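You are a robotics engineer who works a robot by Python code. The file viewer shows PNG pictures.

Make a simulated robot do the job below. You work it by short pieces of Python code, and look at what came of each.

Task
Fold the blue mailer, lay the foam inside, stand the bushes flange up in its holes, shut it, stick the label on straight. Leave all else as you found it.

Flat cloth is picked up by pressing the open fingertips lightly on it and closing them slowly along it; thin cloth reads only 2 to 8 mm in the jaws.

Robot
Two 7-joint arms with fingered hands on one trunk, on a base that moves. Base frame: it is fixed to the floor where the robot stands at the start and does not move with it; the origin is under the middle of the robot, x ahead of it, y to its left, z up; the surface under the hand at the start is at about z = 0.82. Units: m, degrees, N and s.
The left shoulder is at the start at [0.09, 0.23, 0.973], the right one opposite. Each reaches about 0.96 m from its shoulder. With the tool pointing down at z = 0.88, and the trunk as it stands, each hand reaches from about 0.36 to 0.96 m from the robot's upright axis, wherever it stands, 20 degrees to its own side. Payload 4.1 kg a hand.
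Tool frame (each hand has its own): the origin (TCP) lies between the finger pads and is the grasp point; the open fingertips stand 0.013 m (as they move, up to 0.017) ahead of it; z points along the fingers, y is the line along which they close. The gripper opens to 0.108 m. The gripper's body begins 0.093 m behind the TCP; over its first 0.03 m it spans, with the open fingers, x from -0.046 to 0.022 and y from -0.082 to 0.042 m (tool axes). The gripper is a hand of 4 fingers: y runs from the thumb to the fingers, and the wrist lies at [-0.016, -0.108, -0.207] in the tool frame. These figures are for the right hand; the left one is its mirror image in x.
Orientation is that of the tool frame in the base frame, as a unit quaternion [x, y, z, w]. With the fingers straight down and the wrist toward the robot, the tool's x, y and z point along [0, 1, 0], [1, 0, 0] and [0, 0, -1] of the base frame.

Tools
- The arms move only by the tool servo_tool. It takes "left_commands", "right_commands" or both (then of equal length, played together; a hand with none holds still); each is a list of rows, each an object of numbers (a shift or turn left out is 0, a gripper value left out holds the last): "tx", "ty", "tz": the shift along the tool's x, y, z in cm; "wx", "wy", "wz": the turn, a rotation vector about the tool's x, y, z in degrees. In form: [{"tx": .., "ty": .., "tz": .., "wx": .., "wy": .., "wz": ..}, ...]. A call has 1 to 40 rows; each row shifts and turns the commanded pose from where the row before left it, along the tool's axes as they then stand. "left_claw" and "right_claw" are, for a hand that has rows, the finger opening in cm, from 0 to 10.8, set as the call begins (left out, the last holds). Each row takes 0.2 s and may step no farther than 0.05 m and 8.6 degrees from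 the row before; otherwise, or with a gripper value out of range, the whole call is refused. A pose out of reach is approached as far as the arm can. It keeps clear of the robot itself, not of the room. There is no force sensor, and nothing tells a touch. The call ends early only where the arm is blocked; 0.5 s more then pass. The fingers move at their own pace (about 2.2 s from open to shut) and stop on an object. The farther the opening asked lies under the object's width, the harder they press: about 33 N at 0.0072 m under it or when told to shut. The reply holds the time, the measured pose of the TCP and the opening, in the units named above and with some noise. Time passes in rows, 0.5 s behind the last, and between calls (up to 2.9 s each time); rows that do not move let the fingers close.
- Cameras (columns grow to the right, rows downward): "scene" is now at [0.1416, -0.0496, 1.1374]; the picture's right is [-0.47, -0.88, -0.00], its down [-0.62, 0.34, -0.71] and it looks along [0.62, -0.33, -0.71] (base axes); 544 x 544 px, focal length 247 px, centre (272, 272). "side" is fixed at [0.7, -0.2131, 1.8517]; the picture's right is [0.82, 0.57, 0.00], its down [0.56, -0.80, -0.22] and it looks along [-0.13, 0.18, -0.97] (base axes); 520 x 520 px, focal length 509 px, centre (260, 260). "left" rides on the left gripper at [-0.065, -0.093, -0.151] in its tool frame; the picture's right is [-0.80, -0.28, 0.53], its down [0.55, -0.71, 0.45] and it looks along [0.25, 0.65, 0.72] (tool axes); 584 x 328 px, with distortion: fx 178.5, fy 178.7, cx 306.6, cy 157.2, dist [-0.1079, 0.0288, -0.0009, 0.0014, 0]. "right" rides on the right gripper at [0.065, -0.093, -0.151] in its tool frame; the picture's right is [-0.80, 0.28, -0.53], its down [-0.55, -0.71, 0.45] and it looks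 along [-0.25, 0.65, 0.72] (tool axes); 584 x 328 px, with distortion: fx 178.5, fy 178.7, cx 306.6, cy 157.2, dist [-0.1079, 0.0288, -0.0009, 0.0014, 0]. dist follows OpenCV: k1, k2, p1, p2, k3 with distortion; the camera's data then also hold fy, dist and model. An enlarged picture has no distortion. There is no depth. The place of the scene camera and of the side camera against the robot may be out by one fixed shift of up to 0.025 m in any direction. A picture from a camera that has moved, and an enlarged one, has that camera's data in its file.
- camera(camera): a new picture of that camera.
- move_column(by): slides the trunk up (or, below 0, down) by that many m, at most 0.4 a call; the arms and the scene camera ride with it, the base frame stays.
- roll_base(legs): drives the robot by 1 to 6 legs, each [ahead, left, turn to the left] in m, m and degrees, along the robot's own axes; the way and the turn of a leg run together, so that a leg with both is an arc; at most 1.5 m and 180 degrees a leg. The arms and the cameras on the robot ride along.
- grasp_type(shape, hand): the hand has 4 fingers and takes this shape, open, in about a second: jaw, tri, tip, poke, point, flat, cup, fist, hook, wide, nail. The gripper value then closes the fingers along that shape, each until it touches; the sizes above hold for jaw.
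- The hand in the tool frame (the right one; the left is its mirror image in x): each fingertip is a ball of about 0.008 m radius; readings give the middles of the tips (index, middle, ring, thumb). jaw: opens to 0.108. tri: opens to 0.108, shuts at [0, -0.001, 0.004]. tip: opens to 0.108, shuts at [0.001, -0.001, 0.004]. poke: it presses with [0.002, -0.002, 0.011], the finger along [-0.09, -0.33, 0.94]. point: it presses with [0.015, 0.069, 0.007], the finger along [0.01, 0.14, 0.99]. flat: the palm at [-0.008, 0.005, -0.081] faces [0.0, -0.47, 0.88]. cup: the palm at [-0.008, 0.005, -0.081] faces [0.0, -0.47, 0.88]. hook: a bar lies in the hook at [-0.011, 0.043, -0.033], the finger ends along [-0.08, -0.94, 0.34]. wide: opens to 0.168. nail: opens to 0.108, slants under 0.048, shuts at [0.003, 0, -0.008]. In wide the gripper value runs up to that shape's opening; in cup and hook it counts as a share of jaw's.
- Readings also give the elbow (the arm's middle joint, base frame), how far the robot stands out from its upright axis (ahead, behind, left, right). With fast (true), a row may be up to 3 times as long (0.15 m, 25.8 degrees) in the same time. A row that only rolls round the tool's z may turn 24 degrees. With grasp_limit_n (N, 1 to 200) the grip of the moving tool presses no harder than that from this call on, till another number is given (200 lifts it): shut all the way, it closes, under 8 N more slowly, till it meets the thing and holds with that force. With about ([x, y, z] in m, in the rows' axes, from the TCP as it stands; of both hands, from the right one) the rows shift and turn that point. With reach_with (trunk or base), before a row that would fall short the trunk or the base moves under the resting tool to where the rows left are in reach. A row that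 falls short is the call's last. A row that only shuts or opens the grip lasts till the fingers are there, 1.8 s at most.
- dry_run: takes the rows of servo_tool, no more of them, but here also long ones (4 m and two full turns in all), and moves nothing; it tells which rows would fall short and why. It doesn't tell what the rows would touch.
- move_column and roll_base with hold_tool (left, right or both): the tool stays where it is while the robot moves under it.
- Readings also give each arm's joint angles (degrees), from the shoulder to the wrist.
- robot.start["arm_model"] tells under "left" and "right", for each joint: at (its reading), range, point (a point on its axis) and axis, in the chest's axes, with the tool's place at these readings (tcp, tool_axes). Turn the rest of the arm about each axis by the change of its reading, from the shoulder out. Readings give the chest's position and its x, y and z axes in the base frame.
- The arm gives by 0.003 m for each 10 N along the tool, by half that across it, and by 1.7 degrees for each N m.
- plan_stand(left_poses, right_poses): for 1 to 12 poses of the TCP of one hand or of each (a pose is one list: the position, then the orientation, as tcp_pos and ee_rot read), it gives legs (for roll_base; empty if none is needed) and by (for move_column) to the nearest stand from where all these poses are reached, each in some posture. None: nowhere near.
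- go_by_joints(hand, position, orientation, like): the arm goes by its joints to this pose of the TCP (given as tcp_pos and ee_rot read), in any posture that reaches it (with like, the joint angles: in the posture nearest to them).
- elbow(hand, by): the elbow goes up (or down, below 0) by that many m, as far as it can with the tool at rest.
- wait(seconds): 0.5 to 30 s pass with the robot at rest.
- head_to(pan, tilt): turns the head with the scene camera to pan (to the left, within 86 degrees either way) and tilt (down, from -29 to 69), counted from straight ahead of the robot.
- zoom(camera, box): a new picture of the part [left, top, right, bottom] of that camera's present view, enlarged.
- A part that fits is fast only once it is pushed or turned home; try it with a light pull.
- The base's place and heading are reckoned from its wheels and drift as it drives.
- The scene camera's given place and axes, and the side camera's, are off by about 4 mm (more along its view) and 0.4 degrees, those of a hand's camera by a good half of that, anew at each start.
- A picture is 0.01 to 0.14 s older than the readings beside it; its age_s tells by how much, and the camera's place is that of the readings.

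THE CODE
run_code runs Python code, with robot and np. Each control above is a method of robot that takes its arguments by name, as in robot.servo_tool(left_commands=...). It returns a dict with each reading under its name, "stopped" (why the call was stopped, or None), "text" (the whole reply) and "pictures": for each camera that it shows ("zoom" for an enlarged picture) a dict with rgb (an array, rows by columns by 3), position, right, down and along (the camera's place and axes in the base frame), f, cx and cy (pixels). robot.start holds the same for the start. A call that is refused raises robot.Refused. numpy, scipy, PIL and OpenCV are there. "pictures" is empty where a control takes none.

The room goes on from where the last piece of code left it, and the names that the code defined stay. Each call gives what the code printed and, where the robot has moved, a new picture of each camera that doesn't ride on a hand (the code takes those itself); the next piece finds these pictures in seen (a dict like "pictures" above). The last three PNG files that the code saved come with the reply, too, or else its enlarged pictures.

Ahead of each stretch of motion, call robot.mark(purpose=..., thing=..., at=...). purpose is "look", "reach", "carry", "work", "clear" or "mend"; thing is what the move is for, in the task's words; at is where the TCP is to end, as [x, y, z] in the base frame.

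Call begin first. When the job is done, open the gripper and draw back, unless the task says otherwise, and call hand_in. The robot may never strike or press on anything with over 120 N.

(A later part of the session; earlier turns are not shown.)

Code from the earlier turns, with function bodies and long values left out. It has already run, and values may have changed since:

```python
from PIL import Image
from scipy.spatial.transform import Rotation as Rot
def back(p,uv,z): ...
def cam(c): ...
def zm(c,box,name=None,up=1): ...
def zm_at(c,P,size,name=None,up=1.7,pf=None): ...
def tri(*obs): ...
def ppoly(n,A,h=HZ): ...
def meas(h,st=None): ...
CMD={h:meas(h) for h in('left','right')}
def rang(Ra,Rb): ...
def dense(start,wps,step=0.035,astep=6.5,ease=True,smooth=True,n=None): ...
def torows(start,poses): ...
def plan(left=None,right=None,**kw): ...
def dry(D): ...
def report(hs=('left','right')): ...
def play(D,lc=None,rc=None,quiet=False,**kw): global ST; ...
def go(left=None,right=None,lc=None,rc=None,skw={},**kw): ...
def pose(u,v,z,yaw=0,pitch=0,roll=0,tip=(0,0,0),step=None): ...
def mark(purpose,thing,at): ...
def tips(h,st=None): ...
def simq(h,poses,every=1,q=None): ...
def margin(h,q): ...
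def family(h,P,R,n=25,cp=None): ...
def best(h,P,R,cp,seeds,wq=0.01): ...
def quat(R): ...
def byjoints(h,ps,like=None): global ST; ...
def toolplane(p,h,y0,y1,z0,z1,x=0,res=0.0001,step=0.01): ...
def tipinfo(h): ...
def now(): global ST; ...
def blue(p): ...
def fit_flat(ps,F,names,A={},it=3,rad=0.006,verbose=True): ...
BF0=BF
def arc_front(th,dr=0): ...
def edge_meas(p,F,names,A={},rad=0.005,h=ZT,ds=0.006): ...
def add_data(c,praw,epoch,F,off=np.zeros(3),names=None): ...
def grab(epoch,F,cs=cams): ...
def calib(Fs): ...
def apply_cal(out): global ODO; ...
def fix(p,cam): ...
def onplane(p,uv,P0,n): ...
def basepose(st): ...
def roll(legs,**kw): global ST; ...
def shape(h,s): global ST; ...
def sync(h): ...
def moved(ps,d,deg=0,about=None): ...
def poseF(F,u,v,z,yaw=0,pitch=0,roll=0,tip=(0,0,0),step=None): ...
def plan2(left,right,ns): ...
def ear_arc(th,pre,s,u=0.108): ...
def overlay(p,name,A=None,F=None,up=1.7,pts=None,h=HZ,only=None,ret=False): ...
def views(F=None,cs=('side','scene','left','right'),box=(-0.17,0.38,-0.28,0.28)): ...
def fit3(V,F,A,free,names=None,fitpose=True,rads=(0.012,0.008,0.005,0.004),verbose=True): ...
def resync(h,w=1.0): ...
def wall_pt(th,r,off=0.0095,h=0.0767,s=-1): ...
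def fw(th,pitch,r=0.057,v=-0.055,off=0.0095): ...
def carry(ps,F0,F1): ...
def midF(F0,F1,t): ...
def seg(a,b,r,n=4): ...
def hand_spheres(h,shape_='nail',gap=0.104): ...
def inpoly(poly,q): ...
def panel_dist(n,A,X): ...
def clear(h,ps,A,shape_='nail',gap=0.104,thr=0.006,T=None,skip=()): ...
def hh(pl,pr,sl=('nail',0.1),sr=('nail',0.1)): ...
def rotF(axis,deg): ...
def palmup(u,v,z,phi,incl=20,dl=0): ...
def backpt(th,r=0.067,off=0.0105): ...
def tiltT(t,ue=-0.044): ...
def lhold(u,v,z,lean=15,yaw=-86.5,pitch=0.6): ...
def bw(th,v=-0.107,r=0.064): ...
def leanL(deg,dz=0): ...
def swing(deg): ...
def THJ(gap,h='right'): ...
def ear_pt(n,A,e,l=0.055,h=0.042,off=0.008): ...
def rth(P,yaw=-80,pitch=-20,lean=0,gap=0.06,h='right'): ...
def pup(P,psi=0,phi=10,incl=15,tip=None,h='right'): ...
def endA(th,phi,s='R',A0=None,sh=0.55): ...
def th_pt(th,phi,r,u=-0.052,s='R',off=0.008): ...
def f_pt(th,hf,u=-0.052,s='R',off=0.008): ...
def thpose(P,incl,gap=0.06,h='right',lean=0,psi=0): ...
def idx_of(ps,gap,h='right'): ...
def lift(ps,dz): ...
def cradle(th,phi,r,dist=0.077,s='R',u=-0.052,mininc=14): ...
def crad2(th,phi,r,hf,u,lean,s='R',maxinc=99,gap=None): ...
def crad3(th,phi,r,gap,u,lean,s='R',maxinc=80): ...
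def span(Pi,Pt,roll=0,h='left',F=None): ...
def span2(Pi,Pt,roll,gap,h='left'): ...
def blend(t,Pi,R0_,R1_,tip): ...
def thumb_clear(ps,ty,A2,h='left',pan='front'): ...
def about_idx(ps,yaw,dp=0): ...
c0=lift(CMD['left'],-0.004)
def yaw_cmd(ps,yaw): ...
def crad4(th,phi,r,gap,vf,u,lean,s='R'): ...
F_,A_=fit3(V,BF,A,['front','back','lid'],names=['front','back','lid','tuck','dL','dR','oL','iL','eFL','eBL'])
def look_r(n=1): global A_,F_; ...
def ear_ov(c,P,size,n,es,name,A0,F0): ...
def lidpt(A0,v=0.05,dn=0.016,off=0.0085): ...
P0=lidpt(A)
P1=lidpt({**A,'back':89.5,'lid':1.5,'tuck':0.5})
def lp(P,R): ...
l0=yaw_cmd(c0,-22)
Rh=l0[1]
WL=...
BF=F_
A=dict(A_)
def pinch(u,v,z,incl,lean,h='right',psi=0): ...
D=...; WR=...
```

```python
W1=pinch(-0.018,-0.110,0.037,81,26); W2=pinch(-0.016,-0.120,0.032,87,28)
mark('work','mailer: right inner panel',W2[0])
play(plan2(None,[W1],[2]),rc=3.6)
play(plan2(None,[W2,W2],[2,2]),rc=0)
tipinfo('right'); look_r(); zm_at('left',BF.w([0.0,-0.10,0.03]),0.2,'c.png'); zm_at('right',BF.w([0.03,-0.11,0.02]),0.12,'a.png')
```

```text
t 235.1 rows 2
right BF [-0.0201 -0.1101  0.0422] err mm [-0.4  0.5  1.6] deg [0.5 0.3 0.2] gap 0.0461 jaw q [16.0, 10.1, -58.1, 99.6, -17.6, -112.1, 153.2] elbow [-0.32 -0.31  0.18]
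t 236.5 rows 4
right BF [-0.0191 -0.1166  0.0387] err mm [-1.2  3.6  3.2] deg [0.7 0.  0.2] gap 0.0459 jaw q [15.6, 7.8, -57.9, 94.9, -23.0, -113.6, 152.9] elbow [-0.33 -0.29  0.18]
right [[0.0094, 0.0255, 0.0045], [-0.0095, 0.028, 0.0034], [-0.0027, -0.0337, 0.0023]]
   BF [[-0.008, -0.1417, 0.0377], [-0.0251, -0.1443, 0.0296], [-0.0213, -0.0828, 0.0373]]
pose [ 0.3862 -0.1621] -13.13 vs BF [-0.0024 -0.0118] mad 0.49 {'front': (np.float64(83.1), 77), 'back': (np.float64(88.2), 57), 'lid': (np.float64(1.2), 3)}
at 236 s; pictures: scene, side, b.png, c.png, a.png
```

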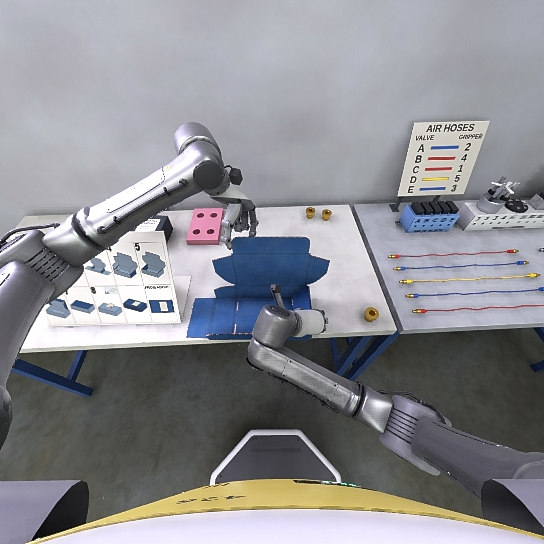

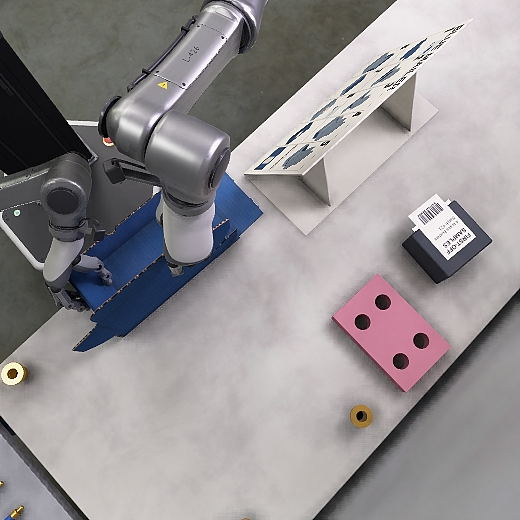

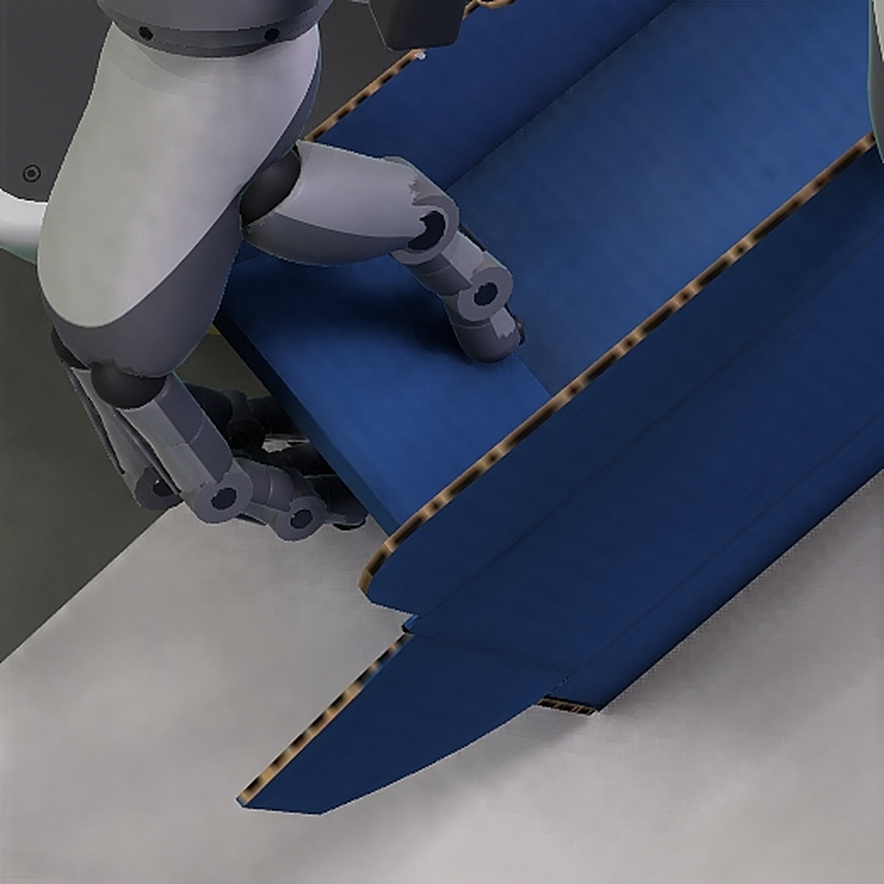

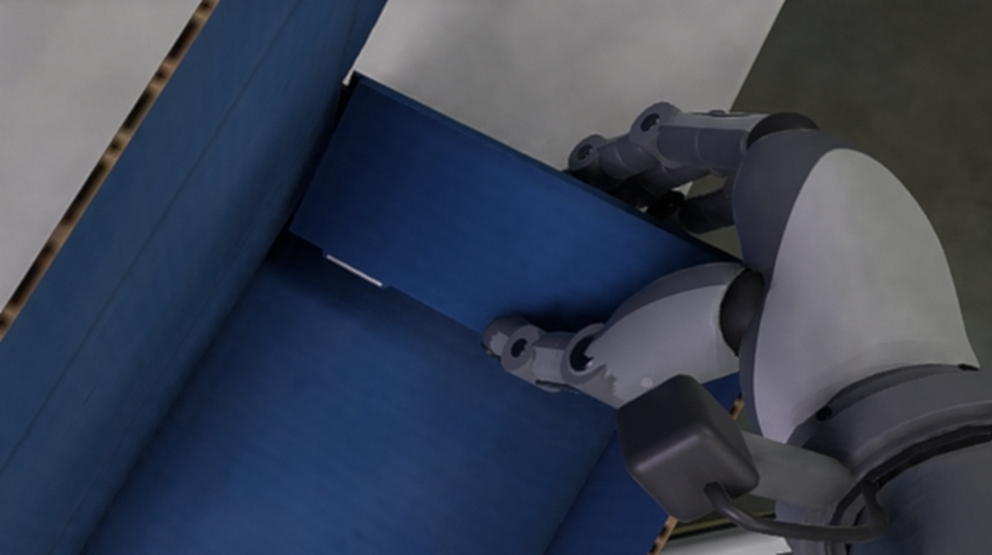

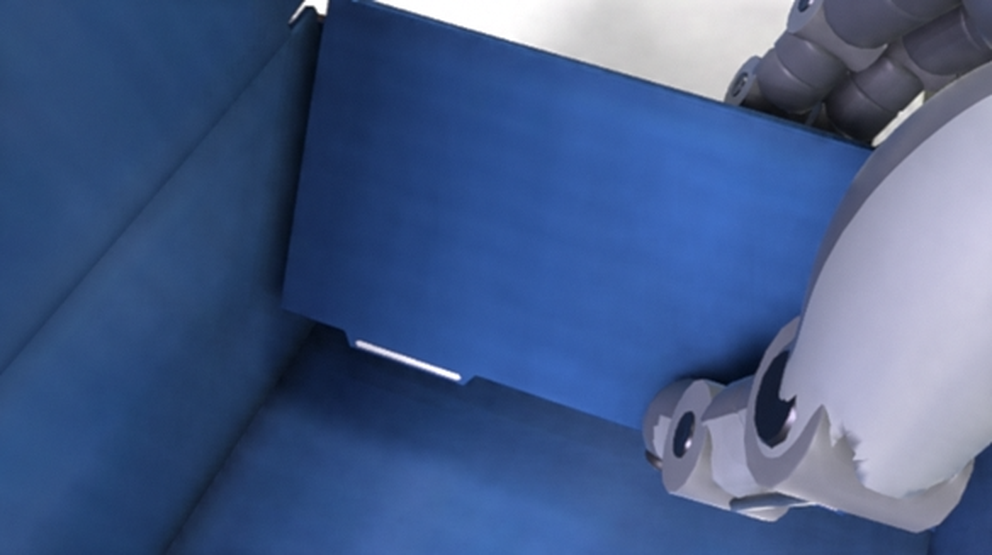

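```python
BF=F_; A=dict(A_)
def bright(p,name,up=1.7,g=0.6):
    im=Image.fromarray(np.asarray(p['rgb']).astype('uint8')); im=im.resize((int(im.width*up),int(im.height*up)),Image.LANCZOS); Image.fromarray(np.clip((np.asarray(im)/255.)**g*255,0,255).astype('uint8')).save(name)
bright(zm_at('scene',BF.w([-0.04,-0.11,0.05]),0.16),'a.png'); bright(zm_at('left',BF.w([-0.07,-0.11,0.05]),0.08),'b.png'); bright(zm_at('right',BF.w([0.075,-0.115,0.066]),0.04),'c.png')
tipinfo('right')
```

```text
right [[0.0094, 0.0255, 0.0045], [-0.0095, 0.028, 0.0034], [-0.0027, -0.0337, 0.0023]]
   BF [[-0.0081, -0.1298, 0.0377], [-0.0253, -0.132, 0.0296], [-0.0203, -0.0706, 0.0373]]
at 236 s; pictures: a.png, b.png, c.png
```

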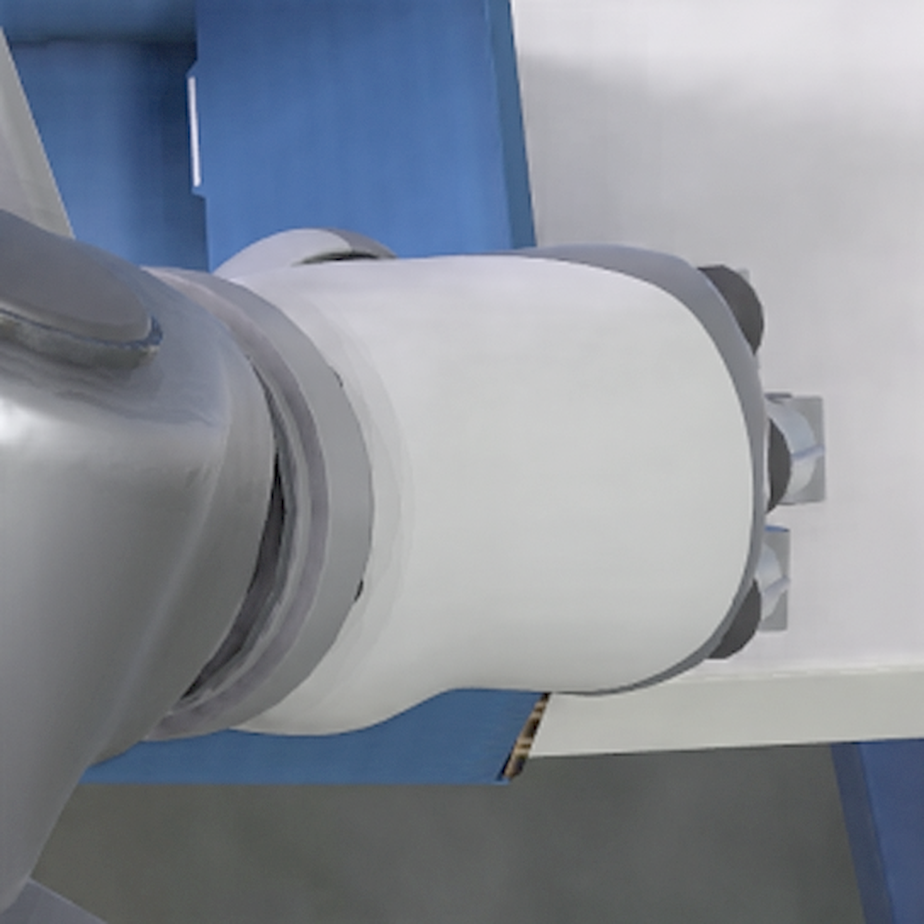

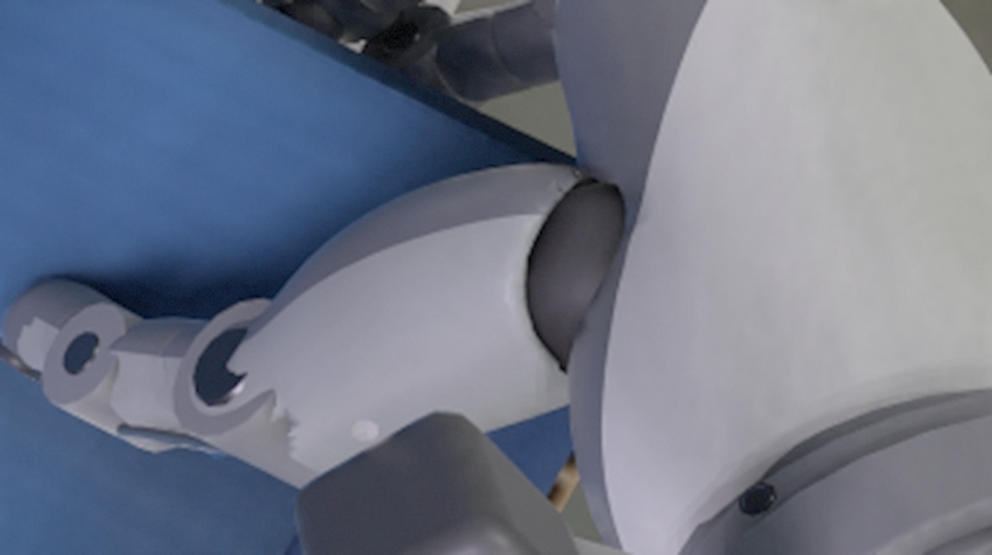

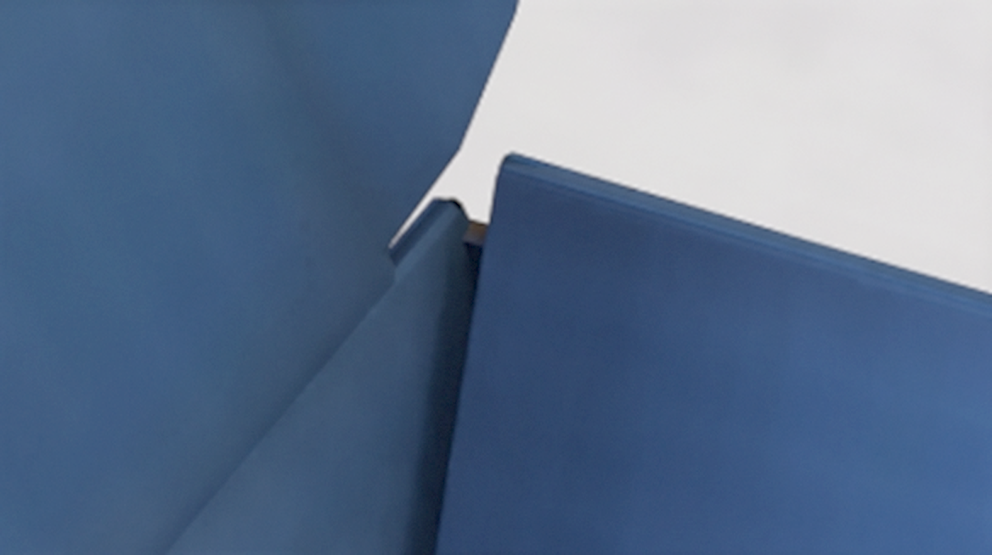

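```python
ps=CMD['right']
play(plan2(None,[ps,ps],[2,2]),rc=0,grasp_limit_n=30)
tipinfo('right'); look_r(); bright(zm_at('left',BF.w([0.0,-0.10,0.03]),0.2),'c.png'); bright(zm_at('right',BF.w([0.03,-0.11,0.03]),0.13),'a.png')
```

```text
t 237.8 rows 4
right BF [-0.0187 -0.1046  0.0388] err mm [-1.2  3.5  3.3] deg [0.7 0.  0.2] gap 0.046 jaw q [15.6, 7.8, -57.9, 95.0, -23.0, -113.6, 152.8] elbow [-0.33 -0.27  0.17]
right [[0.0094, 0.0255, 0.0045], [-0.0095, 0.028, 0.0034], [-0.0027, -0.0337, 0.0023]]
   BF [[-0.0081, -0.13, 0.0378], [-0.0253, -0.1322, 0.0297], [-0.0203, -0.0708, 0.0374]]
pose [ 0.3862 -0.162 ] -13.14 vs BF [-0.      0.0001] mad 0.54 {'front': (np.float64(83.0), 78), 'back': (np.float64(88.1), 57), 'lid': (np.float64(1.2), 3)}
at 238 s; pictures: scene, side, b.png, c.png, a.png
```

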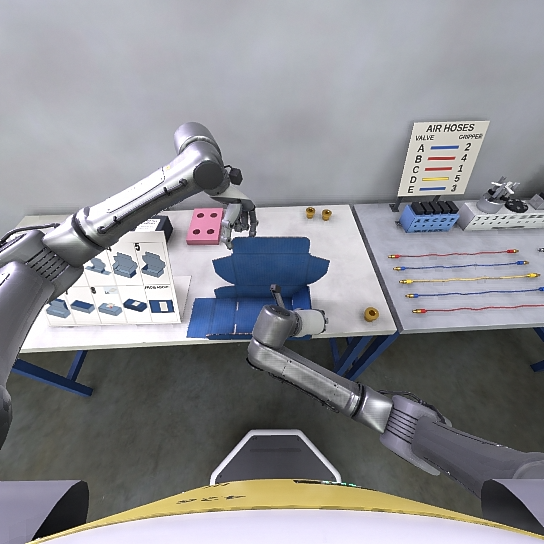

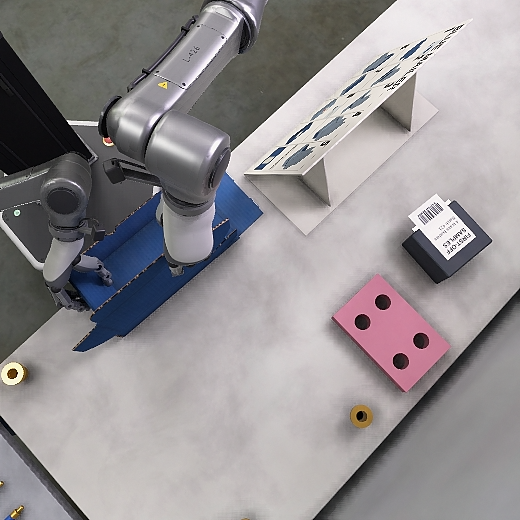

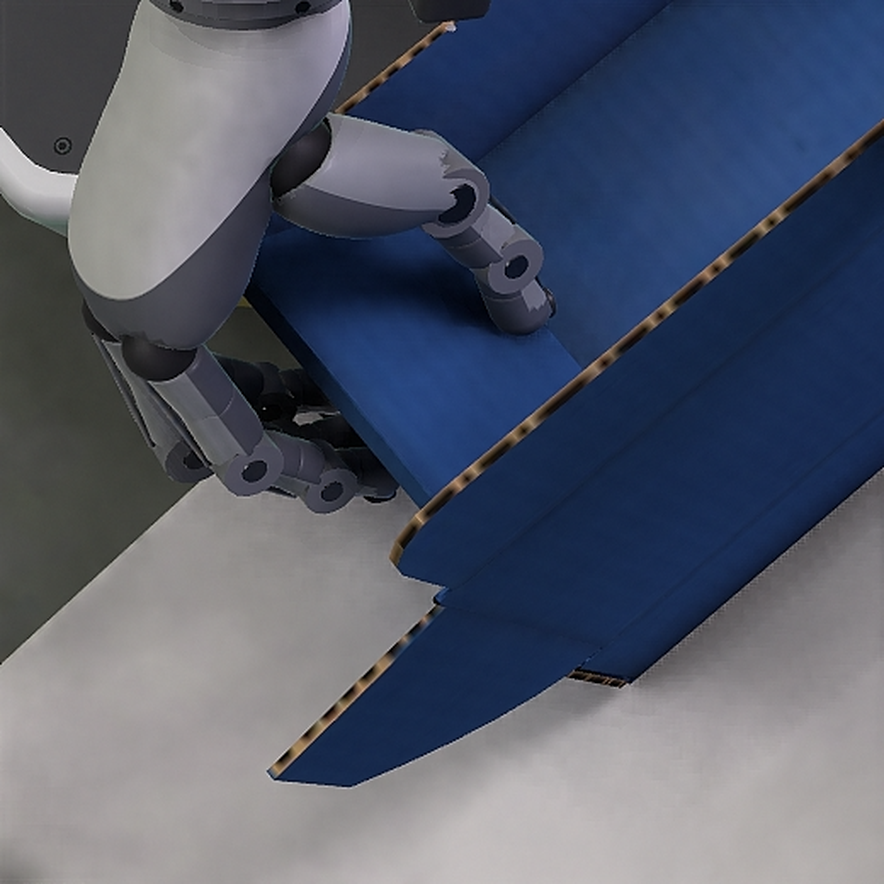

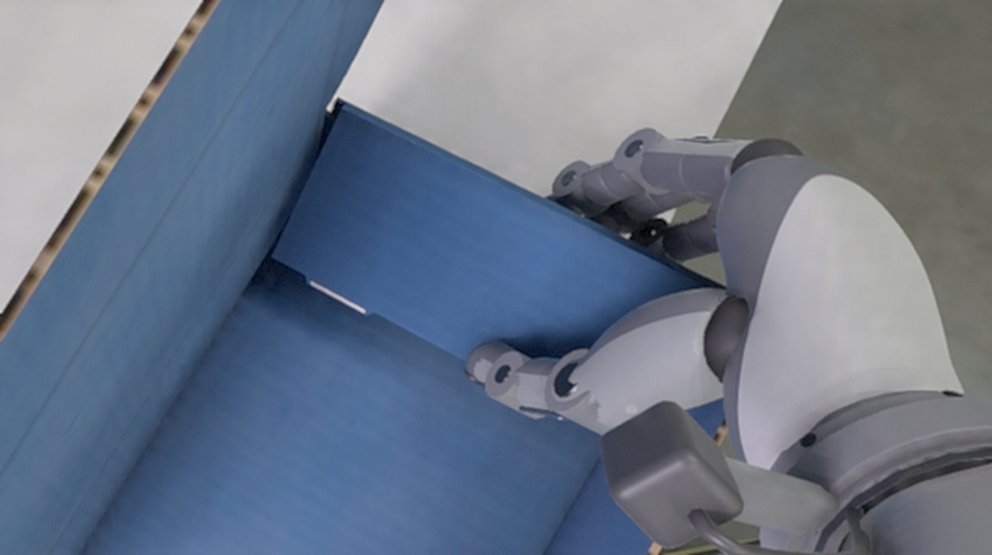

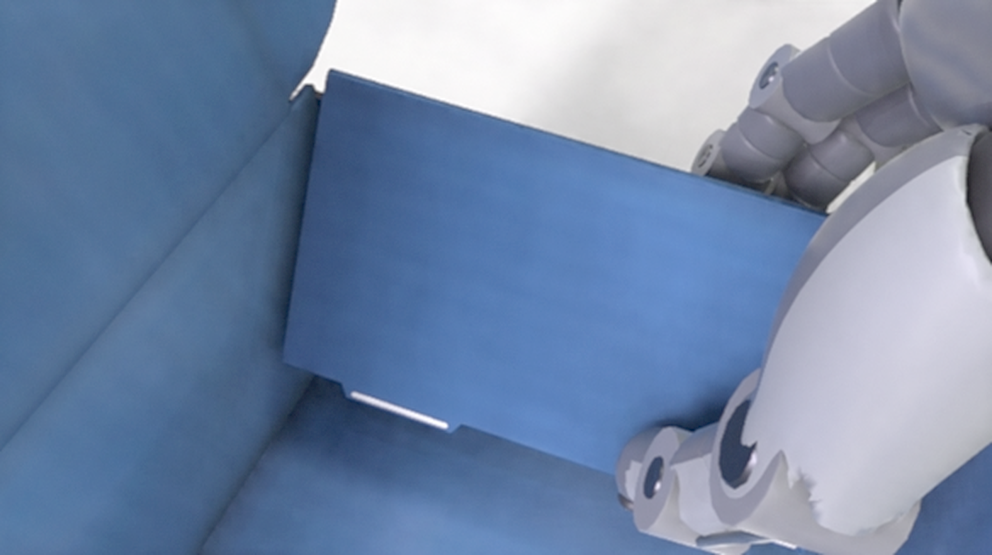

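```python
pR=zm_at('right',BF.w([0.06,-0.10,0.05]),0.09); pL=zm_at('left',BF.w([0.07,-0.10,0.05]),0.10); pS=zm_at('scene',BF.w([0.06,-0.10,0.05]),0.10)
bright(pR,'a.png',1.7); bright(pL,'b.png',1.7); bright(pS,'c.png',1.7)
```

```text
at 238 s; pictures: a.png, b.png, c.png
```

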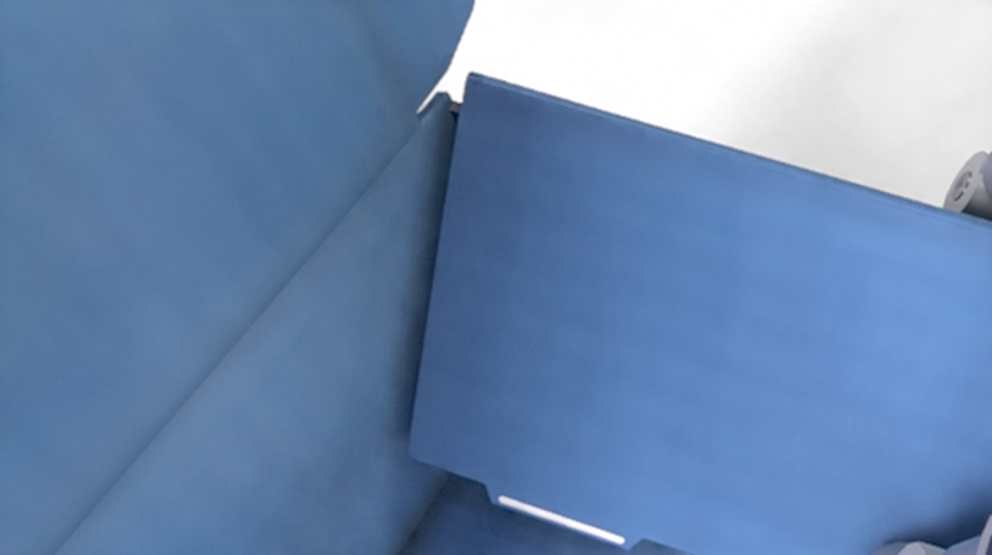

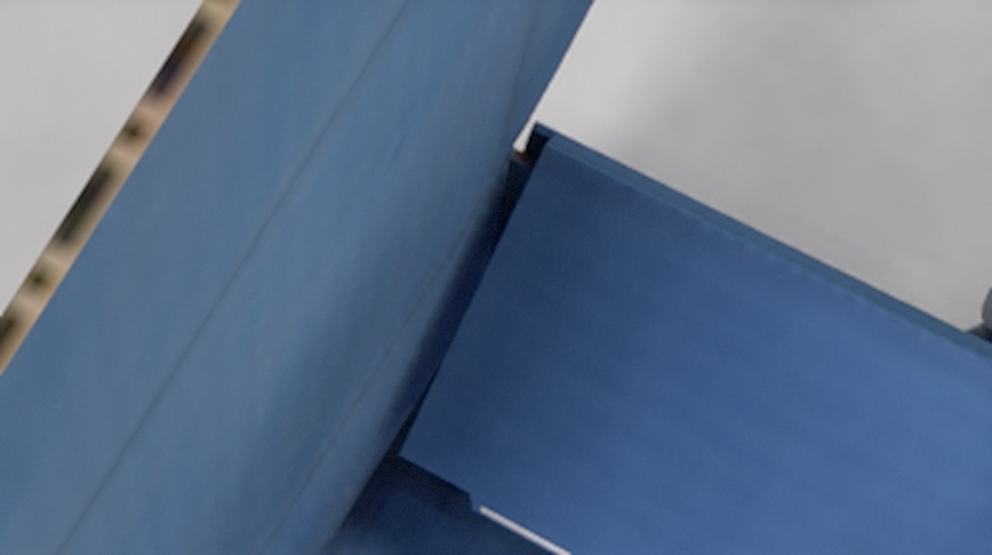

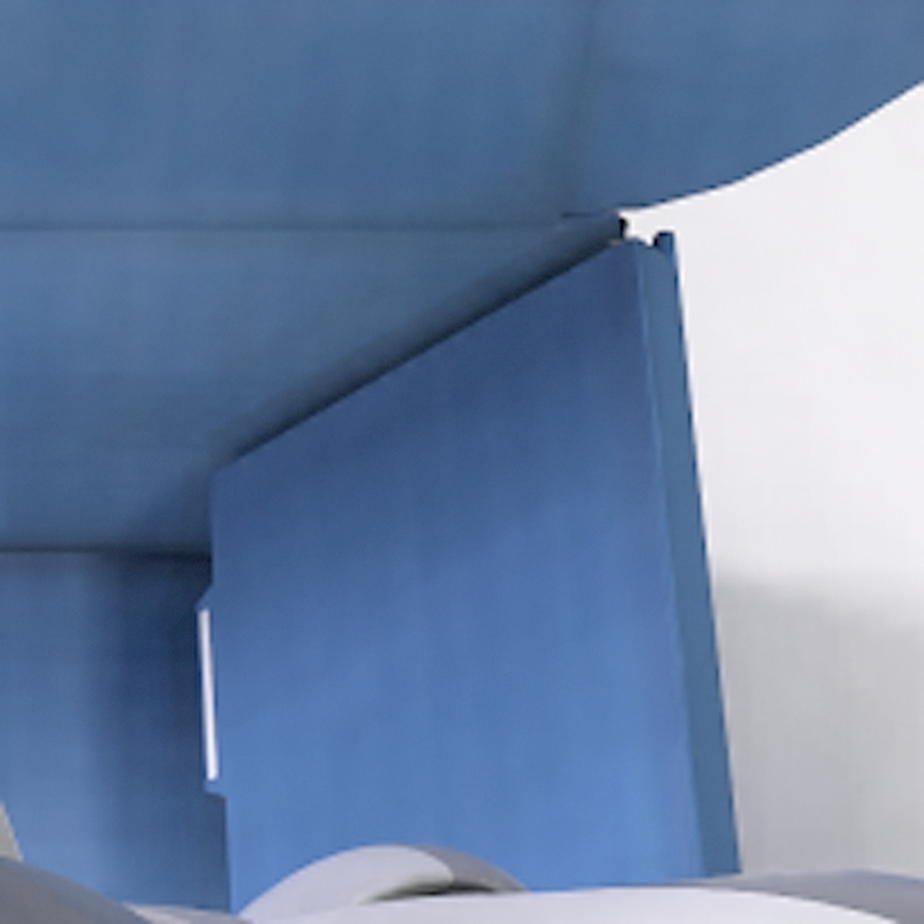

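```python
k=1.7
def T3(*obs):
    X,e=tri(*[(p,np.array(uv,float)/k) for p,uv in obs]); return BF.l(X).round(4),e
print('panel bottom corner',T3((pR,(410,457)),(pL,(400,456)),(pS,(212,474))))
print('panel top (crease apex)',T3((pR,(470,75)),(pL,(550,139)),(pS,(634,239))))
print('outer wall top corner',T3((pL,(535,124)),(pS,(666,231))))
print('back wall top corner',T3((pR,(443,94)),(pS,(621,217))))
print('tab corner',T3((pR,(492,501)),(pL,(473,509)),(pS,(197,607))))
for nm,uv in(('outer top',(666,231)),('apex',(634,239)),('wall corner',(621,217)),('ear root',(617,241))):
    print(nm,[BF.l(back(pS,np.array(uv)/k,0.82+z)).round(4) for z in(0.070,0.076)])
```

```text
panel bottom corner (array([ 0.0688, -0.0697,  0.0319]), array([0.0009, 0.0003, 0.0009]))
panel top (crease apex) (array([ 0.0722, -0.1176,  0.0788]), array([0.001 , 0.0011, 0.0001]))
outer wall top corner (array([ 0.076 , -0.1219,  0.075 ]), array([0.0002, 0.0002]))
back wall top corner (array([ 0.0815, -0.1178,  0.0695]), array([0.0003, 0.0003]))
tab corner (array([ 0.0519, -0.0677,  0.0297]), array([0.0008, 0.0005, 0.0004]))
outer top [array([[ 0.0795, -0.1229,  0.07  ]]), array([[ 0.0754, -0.1218,  0.076 ]])]
apex [array([[ 0.0783, -0.119 ,  0.07  ]]), array([[ 0.0742, -0.118 ,  0.076 ]])]
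wall corner [array([[ 0.0815, -0.1177,  0.07  ]]), array([[ 0.0774, -0.1167,  0.076 ]])]
ear root [array([[ 0.0781, -0.1169,  0.07  ]]), array([[ 0.0739, -0.1159,  0.076 ]])]
at 238 s; pictures: none, as the robot has not moved
```

```python
BF=F_; A=dict(A_)
l1=(CMD['left'][0]+BF.d([-0.016,0,0]),CMD['left'][1])
r1=(CMD['right'][0]+BF.d([0,0.003,-0.001]),CMD['right'][1])
mark('work','mailer: back wall',l1[0])
play(plan2([l1,l1],[CMD['right'],r1],[2,2]))
tipinfo('right'); look_r(); bright(zm_at('left',BF.w([0.07,-0.11,0.06]),0.07),'c.png'); bright(zm_at('scene',BF.w([0.07,-0.11,0.06]),0.07),'b.png',1.3); bright(zm_at('right',BF.w([0.07,-0.115,0.06]),0.05),'a.png')
```

```text
t 239.8 rows 4
left BF [0.0455 0.0725 0.2838] err mm [-1.7 -1.3  0.7] deg [-0.  -0.1  0.3] gap 0.0624 nail q [55.5, 39.6, -45.2, 110.6, 73.2, -93.1, 44.3] elbow [-0.13  0.4   0.41]
right BF [-0.0177 -0.1037  0.0389] err mm [-0.2  1.5  4.4] deg [ 0.5  0.3 -0. ] gap 0.0447 jaw q [14.1, 6.1, -55.9, 93.8, -26.0, -112.3, 150.6] elbow [-0.34 -0.27  0.17]
right [[0.0095, 0.0269, 0.0047], [-0.0095, 0.028, 0.0034], [-0.0035, -0.0317, 0.0018]]
   BF [[-0.0069, -0.1305, 0.0378], [-0.0242, -0.1313, 0.0299], [-0.0202, -0.0719, 0.0374]]
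pose [ 0.386  -0.1639] -13.04 vs BF [ 0.0003 -0.002 ] mad 0.54 {'front': (np.float64(83.2), 68), 'back': (np.float64(91.9), 50), 'lid': (np.float64(0.6), 4)}
at 240 s; pictures: scene, side, c.png, b.png, a.png
```

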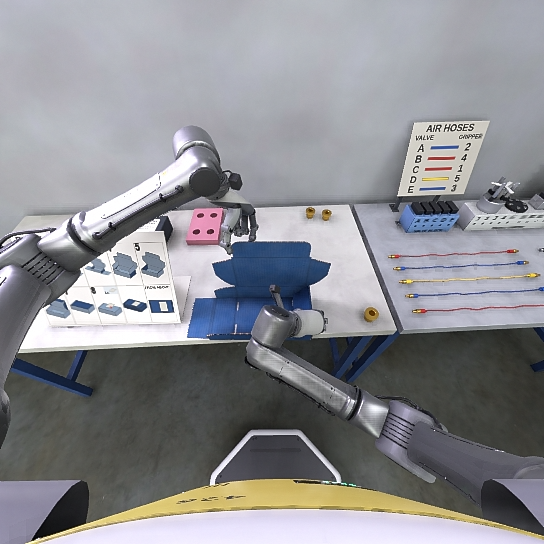

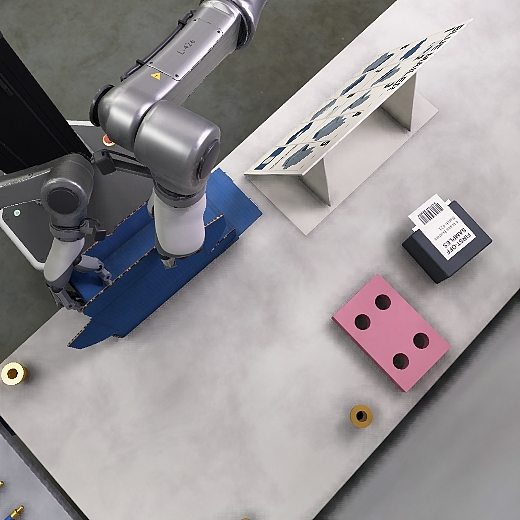

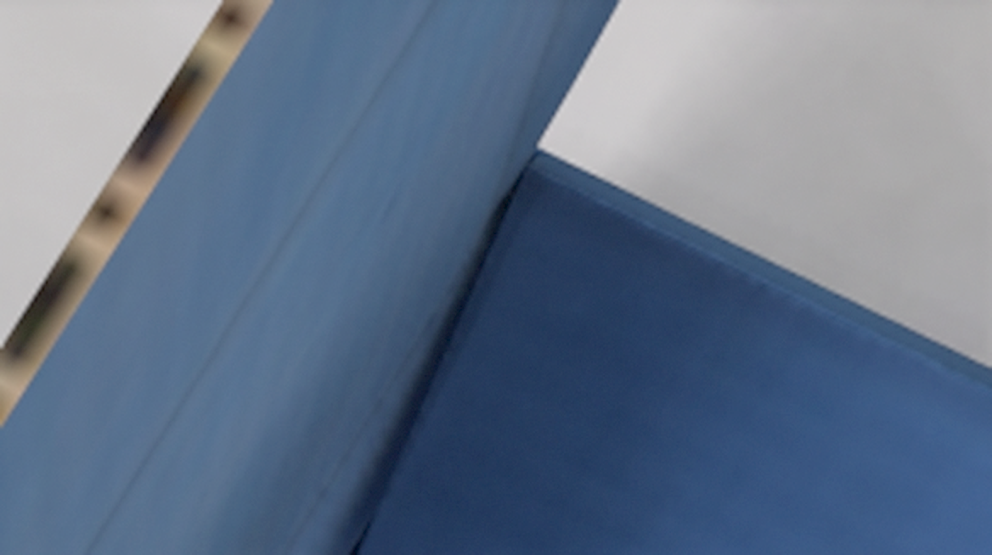

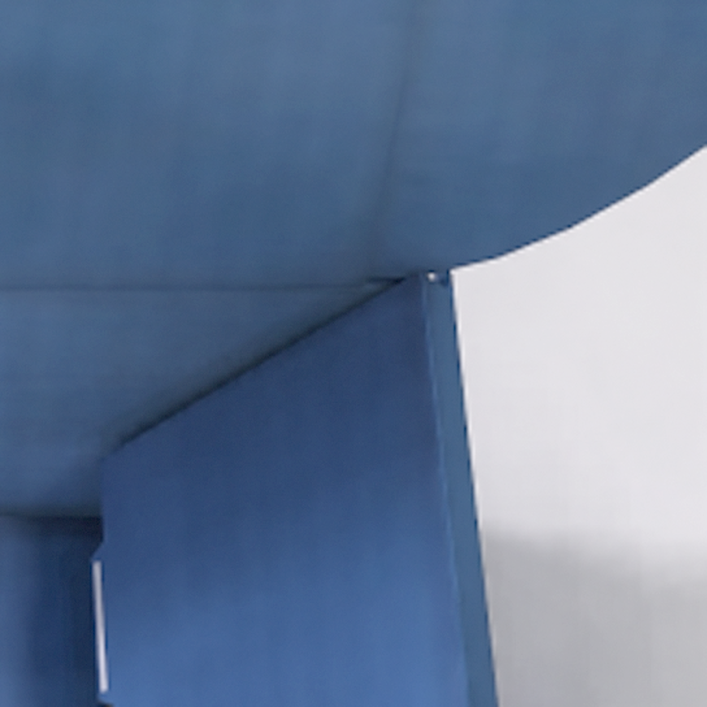

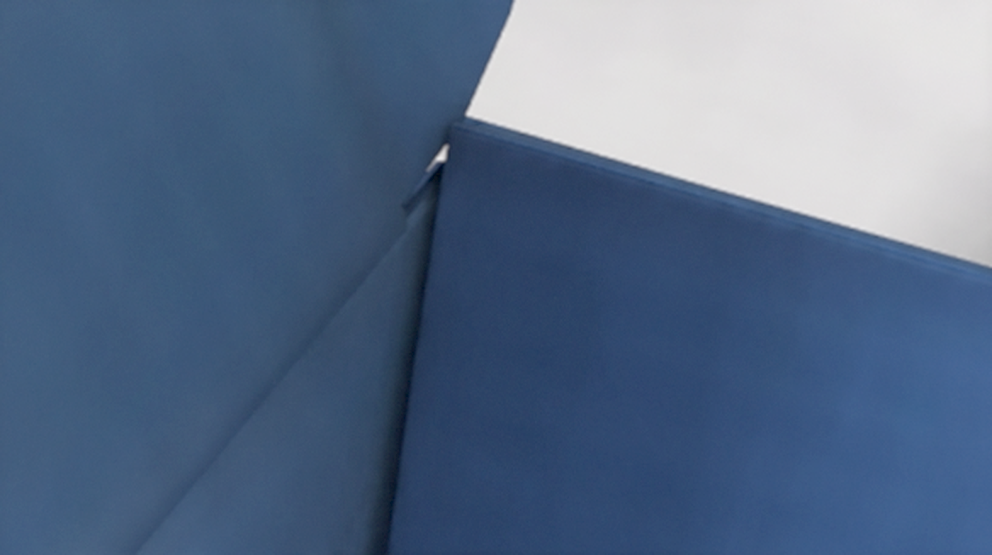

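```python
BF=F_; A=dict(A_)
l2=(CMD['left'][0]+BF.d([0.034,0,0.0]),CMD['left'][1])
mark('clear','mailer: lid',l2[0])
play(plan2([l2],None,[3]))
A.update(back=88,lid=-1); tipinfo('left'); look_r(); bright(zm_at('scene',BF.w([0.07,-0.11,0.06]),0.07),'b.png',1.3); bright(zm_at('right',BF.w([0.07,-0.115,0.06]),0.05),'a.png'); bright(zm_at('scene',BF.w([0.03,0,0.15]),0.45),'c.png')
```

```text
t 240.9 rows 3
left BF [0.0799 0.0753 0.2822] err mm [-1.1 -0.4 -0.9] deg [ 0.1 -0.1  0.3] gap 0.0624 nail q [57.9, 37.7, -45.7, 102.9, 73.5, -92.1, 39.7] elbow [-0.12  0.38  0.42]
left [[-0.0001, 0.0386, -0.0007], [0.0095, -0.0044, -0.0509], [0.0043, -0.0403, -0.002]]
   BF [[0.1095, 0.0562, 0.2664], [0.105, 0.0844, 0.3268], [0.0522, 0.0989, 0.3002]]
pose [ 0.3866 -0.1645] -12.84 vs BF [ 0.0006 -0.0004] mad 0.54 {'front': (np.float64(82.6), 71), 'back': (np.float64(85.4), 2), 'lid': (np.float64(0.1), 11)}
at 241 s; pictures: scene, side, b.png, a.png, c.png
```

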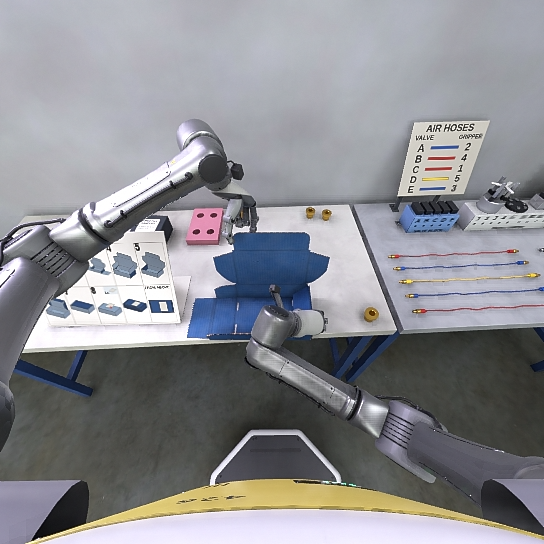

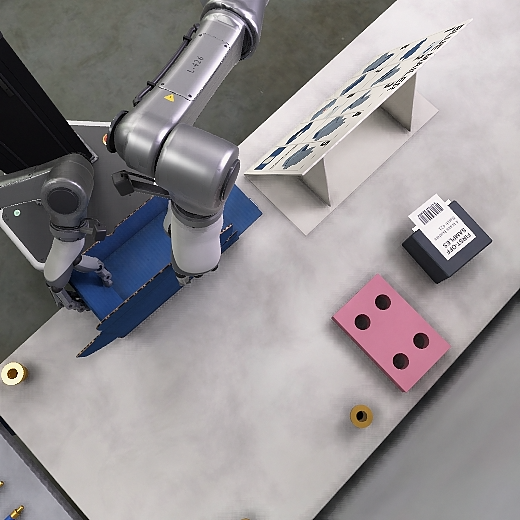

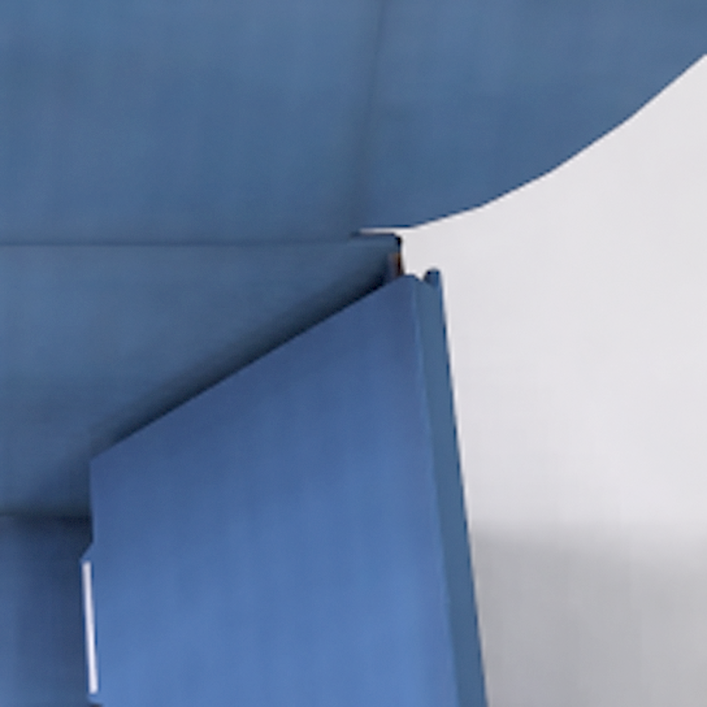

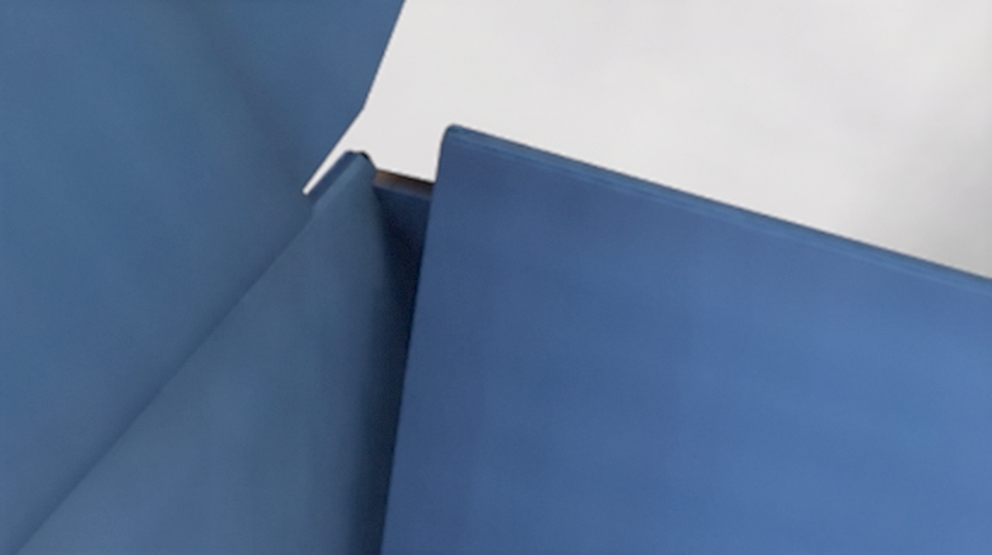

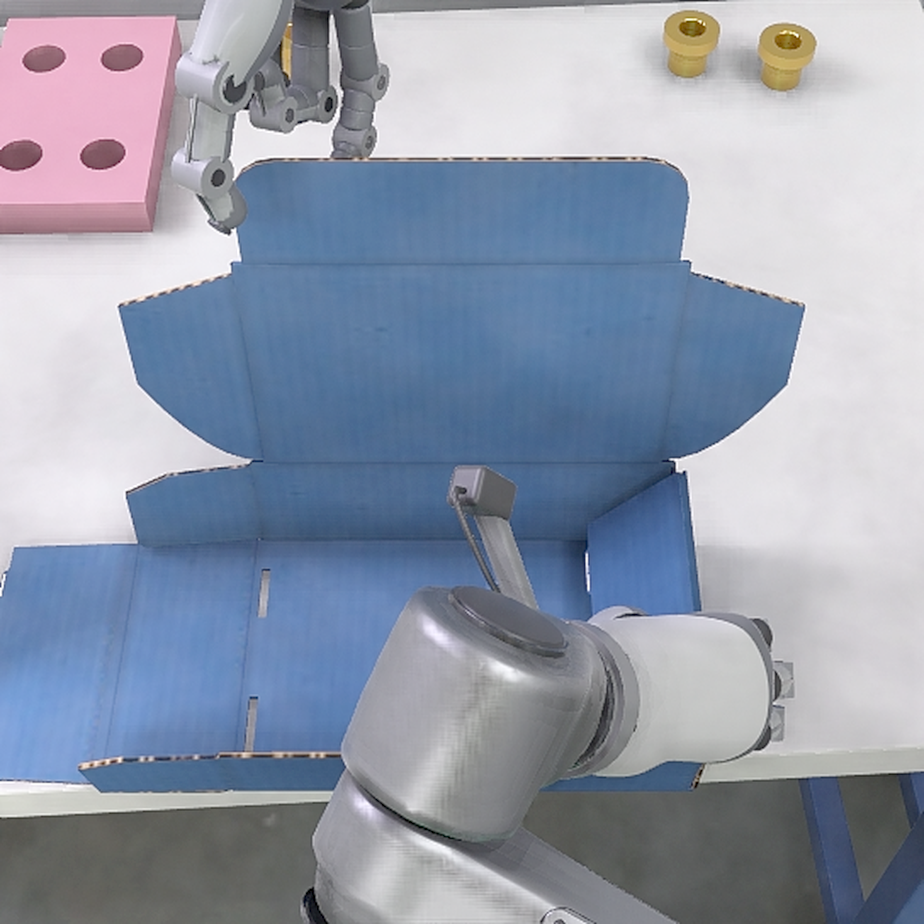

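```python
BF=F_; A=dict(A_)
ps_=cam('side'); pc=cam('scene')
pS=zm('side',[230,130,350,250]); bright(pS,'a.png',1.7,1); pC=zm('scene',[140,220,240,340]); bright(pC,'b.png',1.5,1)
print('card top right',BF.l([0.5765,0.095,1.085]),'bottom right',BF.l(BF0.w([-0.11,0.35,0])))
def shake(P,incl=28,psi=0,roll_=0,tip=(0,0,0)):
    """left hand from the left: fingers toward -v and down, thumb toward the robot"""
    i=np.radians(incl); z=np.array([0,-np.cos(i),-np.sin(i)]); y=np.array([1.,0,0]); Rb=np.stack([np.cross(y,z),y,z],1)
    R=rotF([0,0,1],psi)@BF.R@Rb@Rot.from_euler('z',roll_,degrees=True).as_matrix(); return (BF.w(P)-R@np.array(tip,float),R)
for incl in(25,35):
    PS=[lift(CMD['left'],0.04),shake([-0.06,0.19,0.2],incl+15),shake([-0.0,0.2,0.09],incl,0,0,(0,0,-0.016)),shake([0,0.108,0.04],incl,0,0,(0,0,-0.016))]
    q=simq('left',dense(CMD['left'],PS),5)
```

```text
card top right [0.1275 0.2952 0.265 ] bottom right [-0.022   0.2853  0.    ]
0 [ 60.  38. -45. 103.  75. -94.  40.] 0.0 0.0 elb [-0.11  0.38  0.43] wr [0.1  0.14 0.53]
5 [ 32.  50. -29. 127.  66. -77.  56.] 0.0 0.0 elb [-0.25  0.49  0.35] wr [-0.02  0.26  0.47]
10 [ -8.  44. -14. 133.  53. -47.  51.] 0.0 0.0 elb [-0.48  0.48  0.26] wr [-0.17  0.36  0.31]
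15 [ -0.  32. -20. 101.  83. -33.  16.] 0.0 0.0 elb [-0.43  0.42  0.21] wr [-0.1   0.35  0.13]
17 [  0.  25. -24. 100.  74. -31.  19.] 0.0 0.0 elb [-0.43  0.38  0.19] wr [-0.11  0.29  0.11]
0 [ 60.  38. -45. 103.  75. -94.  40.] 0.0 0.0 elb [-0.11  0.38  0.43] wr [0.1  0.14 0.53]
5 [ 33.  50. -31. 129.  62. -79.  58.] 0.0 0.0 elb [-0.24  0.49  0.35] wr [-0.03  0.25  0.48]
10 [ -6.  45. -19. 134.  42. -51.  55.] 0.0 0.0 elb [-0.47  0.49  0.26] wr [-0.16  0.34  0.32]
15 [  1.  36. -28. 106.  61. -30.  34.] 0.0 0.0 elb [-0.42  0.44  0.22] wr [-0.1   0.33  0.15]
17 [  1.  27. -29. 104.  51. -31.  36.] 0.0 0.0 elb [-0.43  0.39  0.19] wr [-0.11  0.27  0.14]
at 241 s; pictures: a.png, b.png
```

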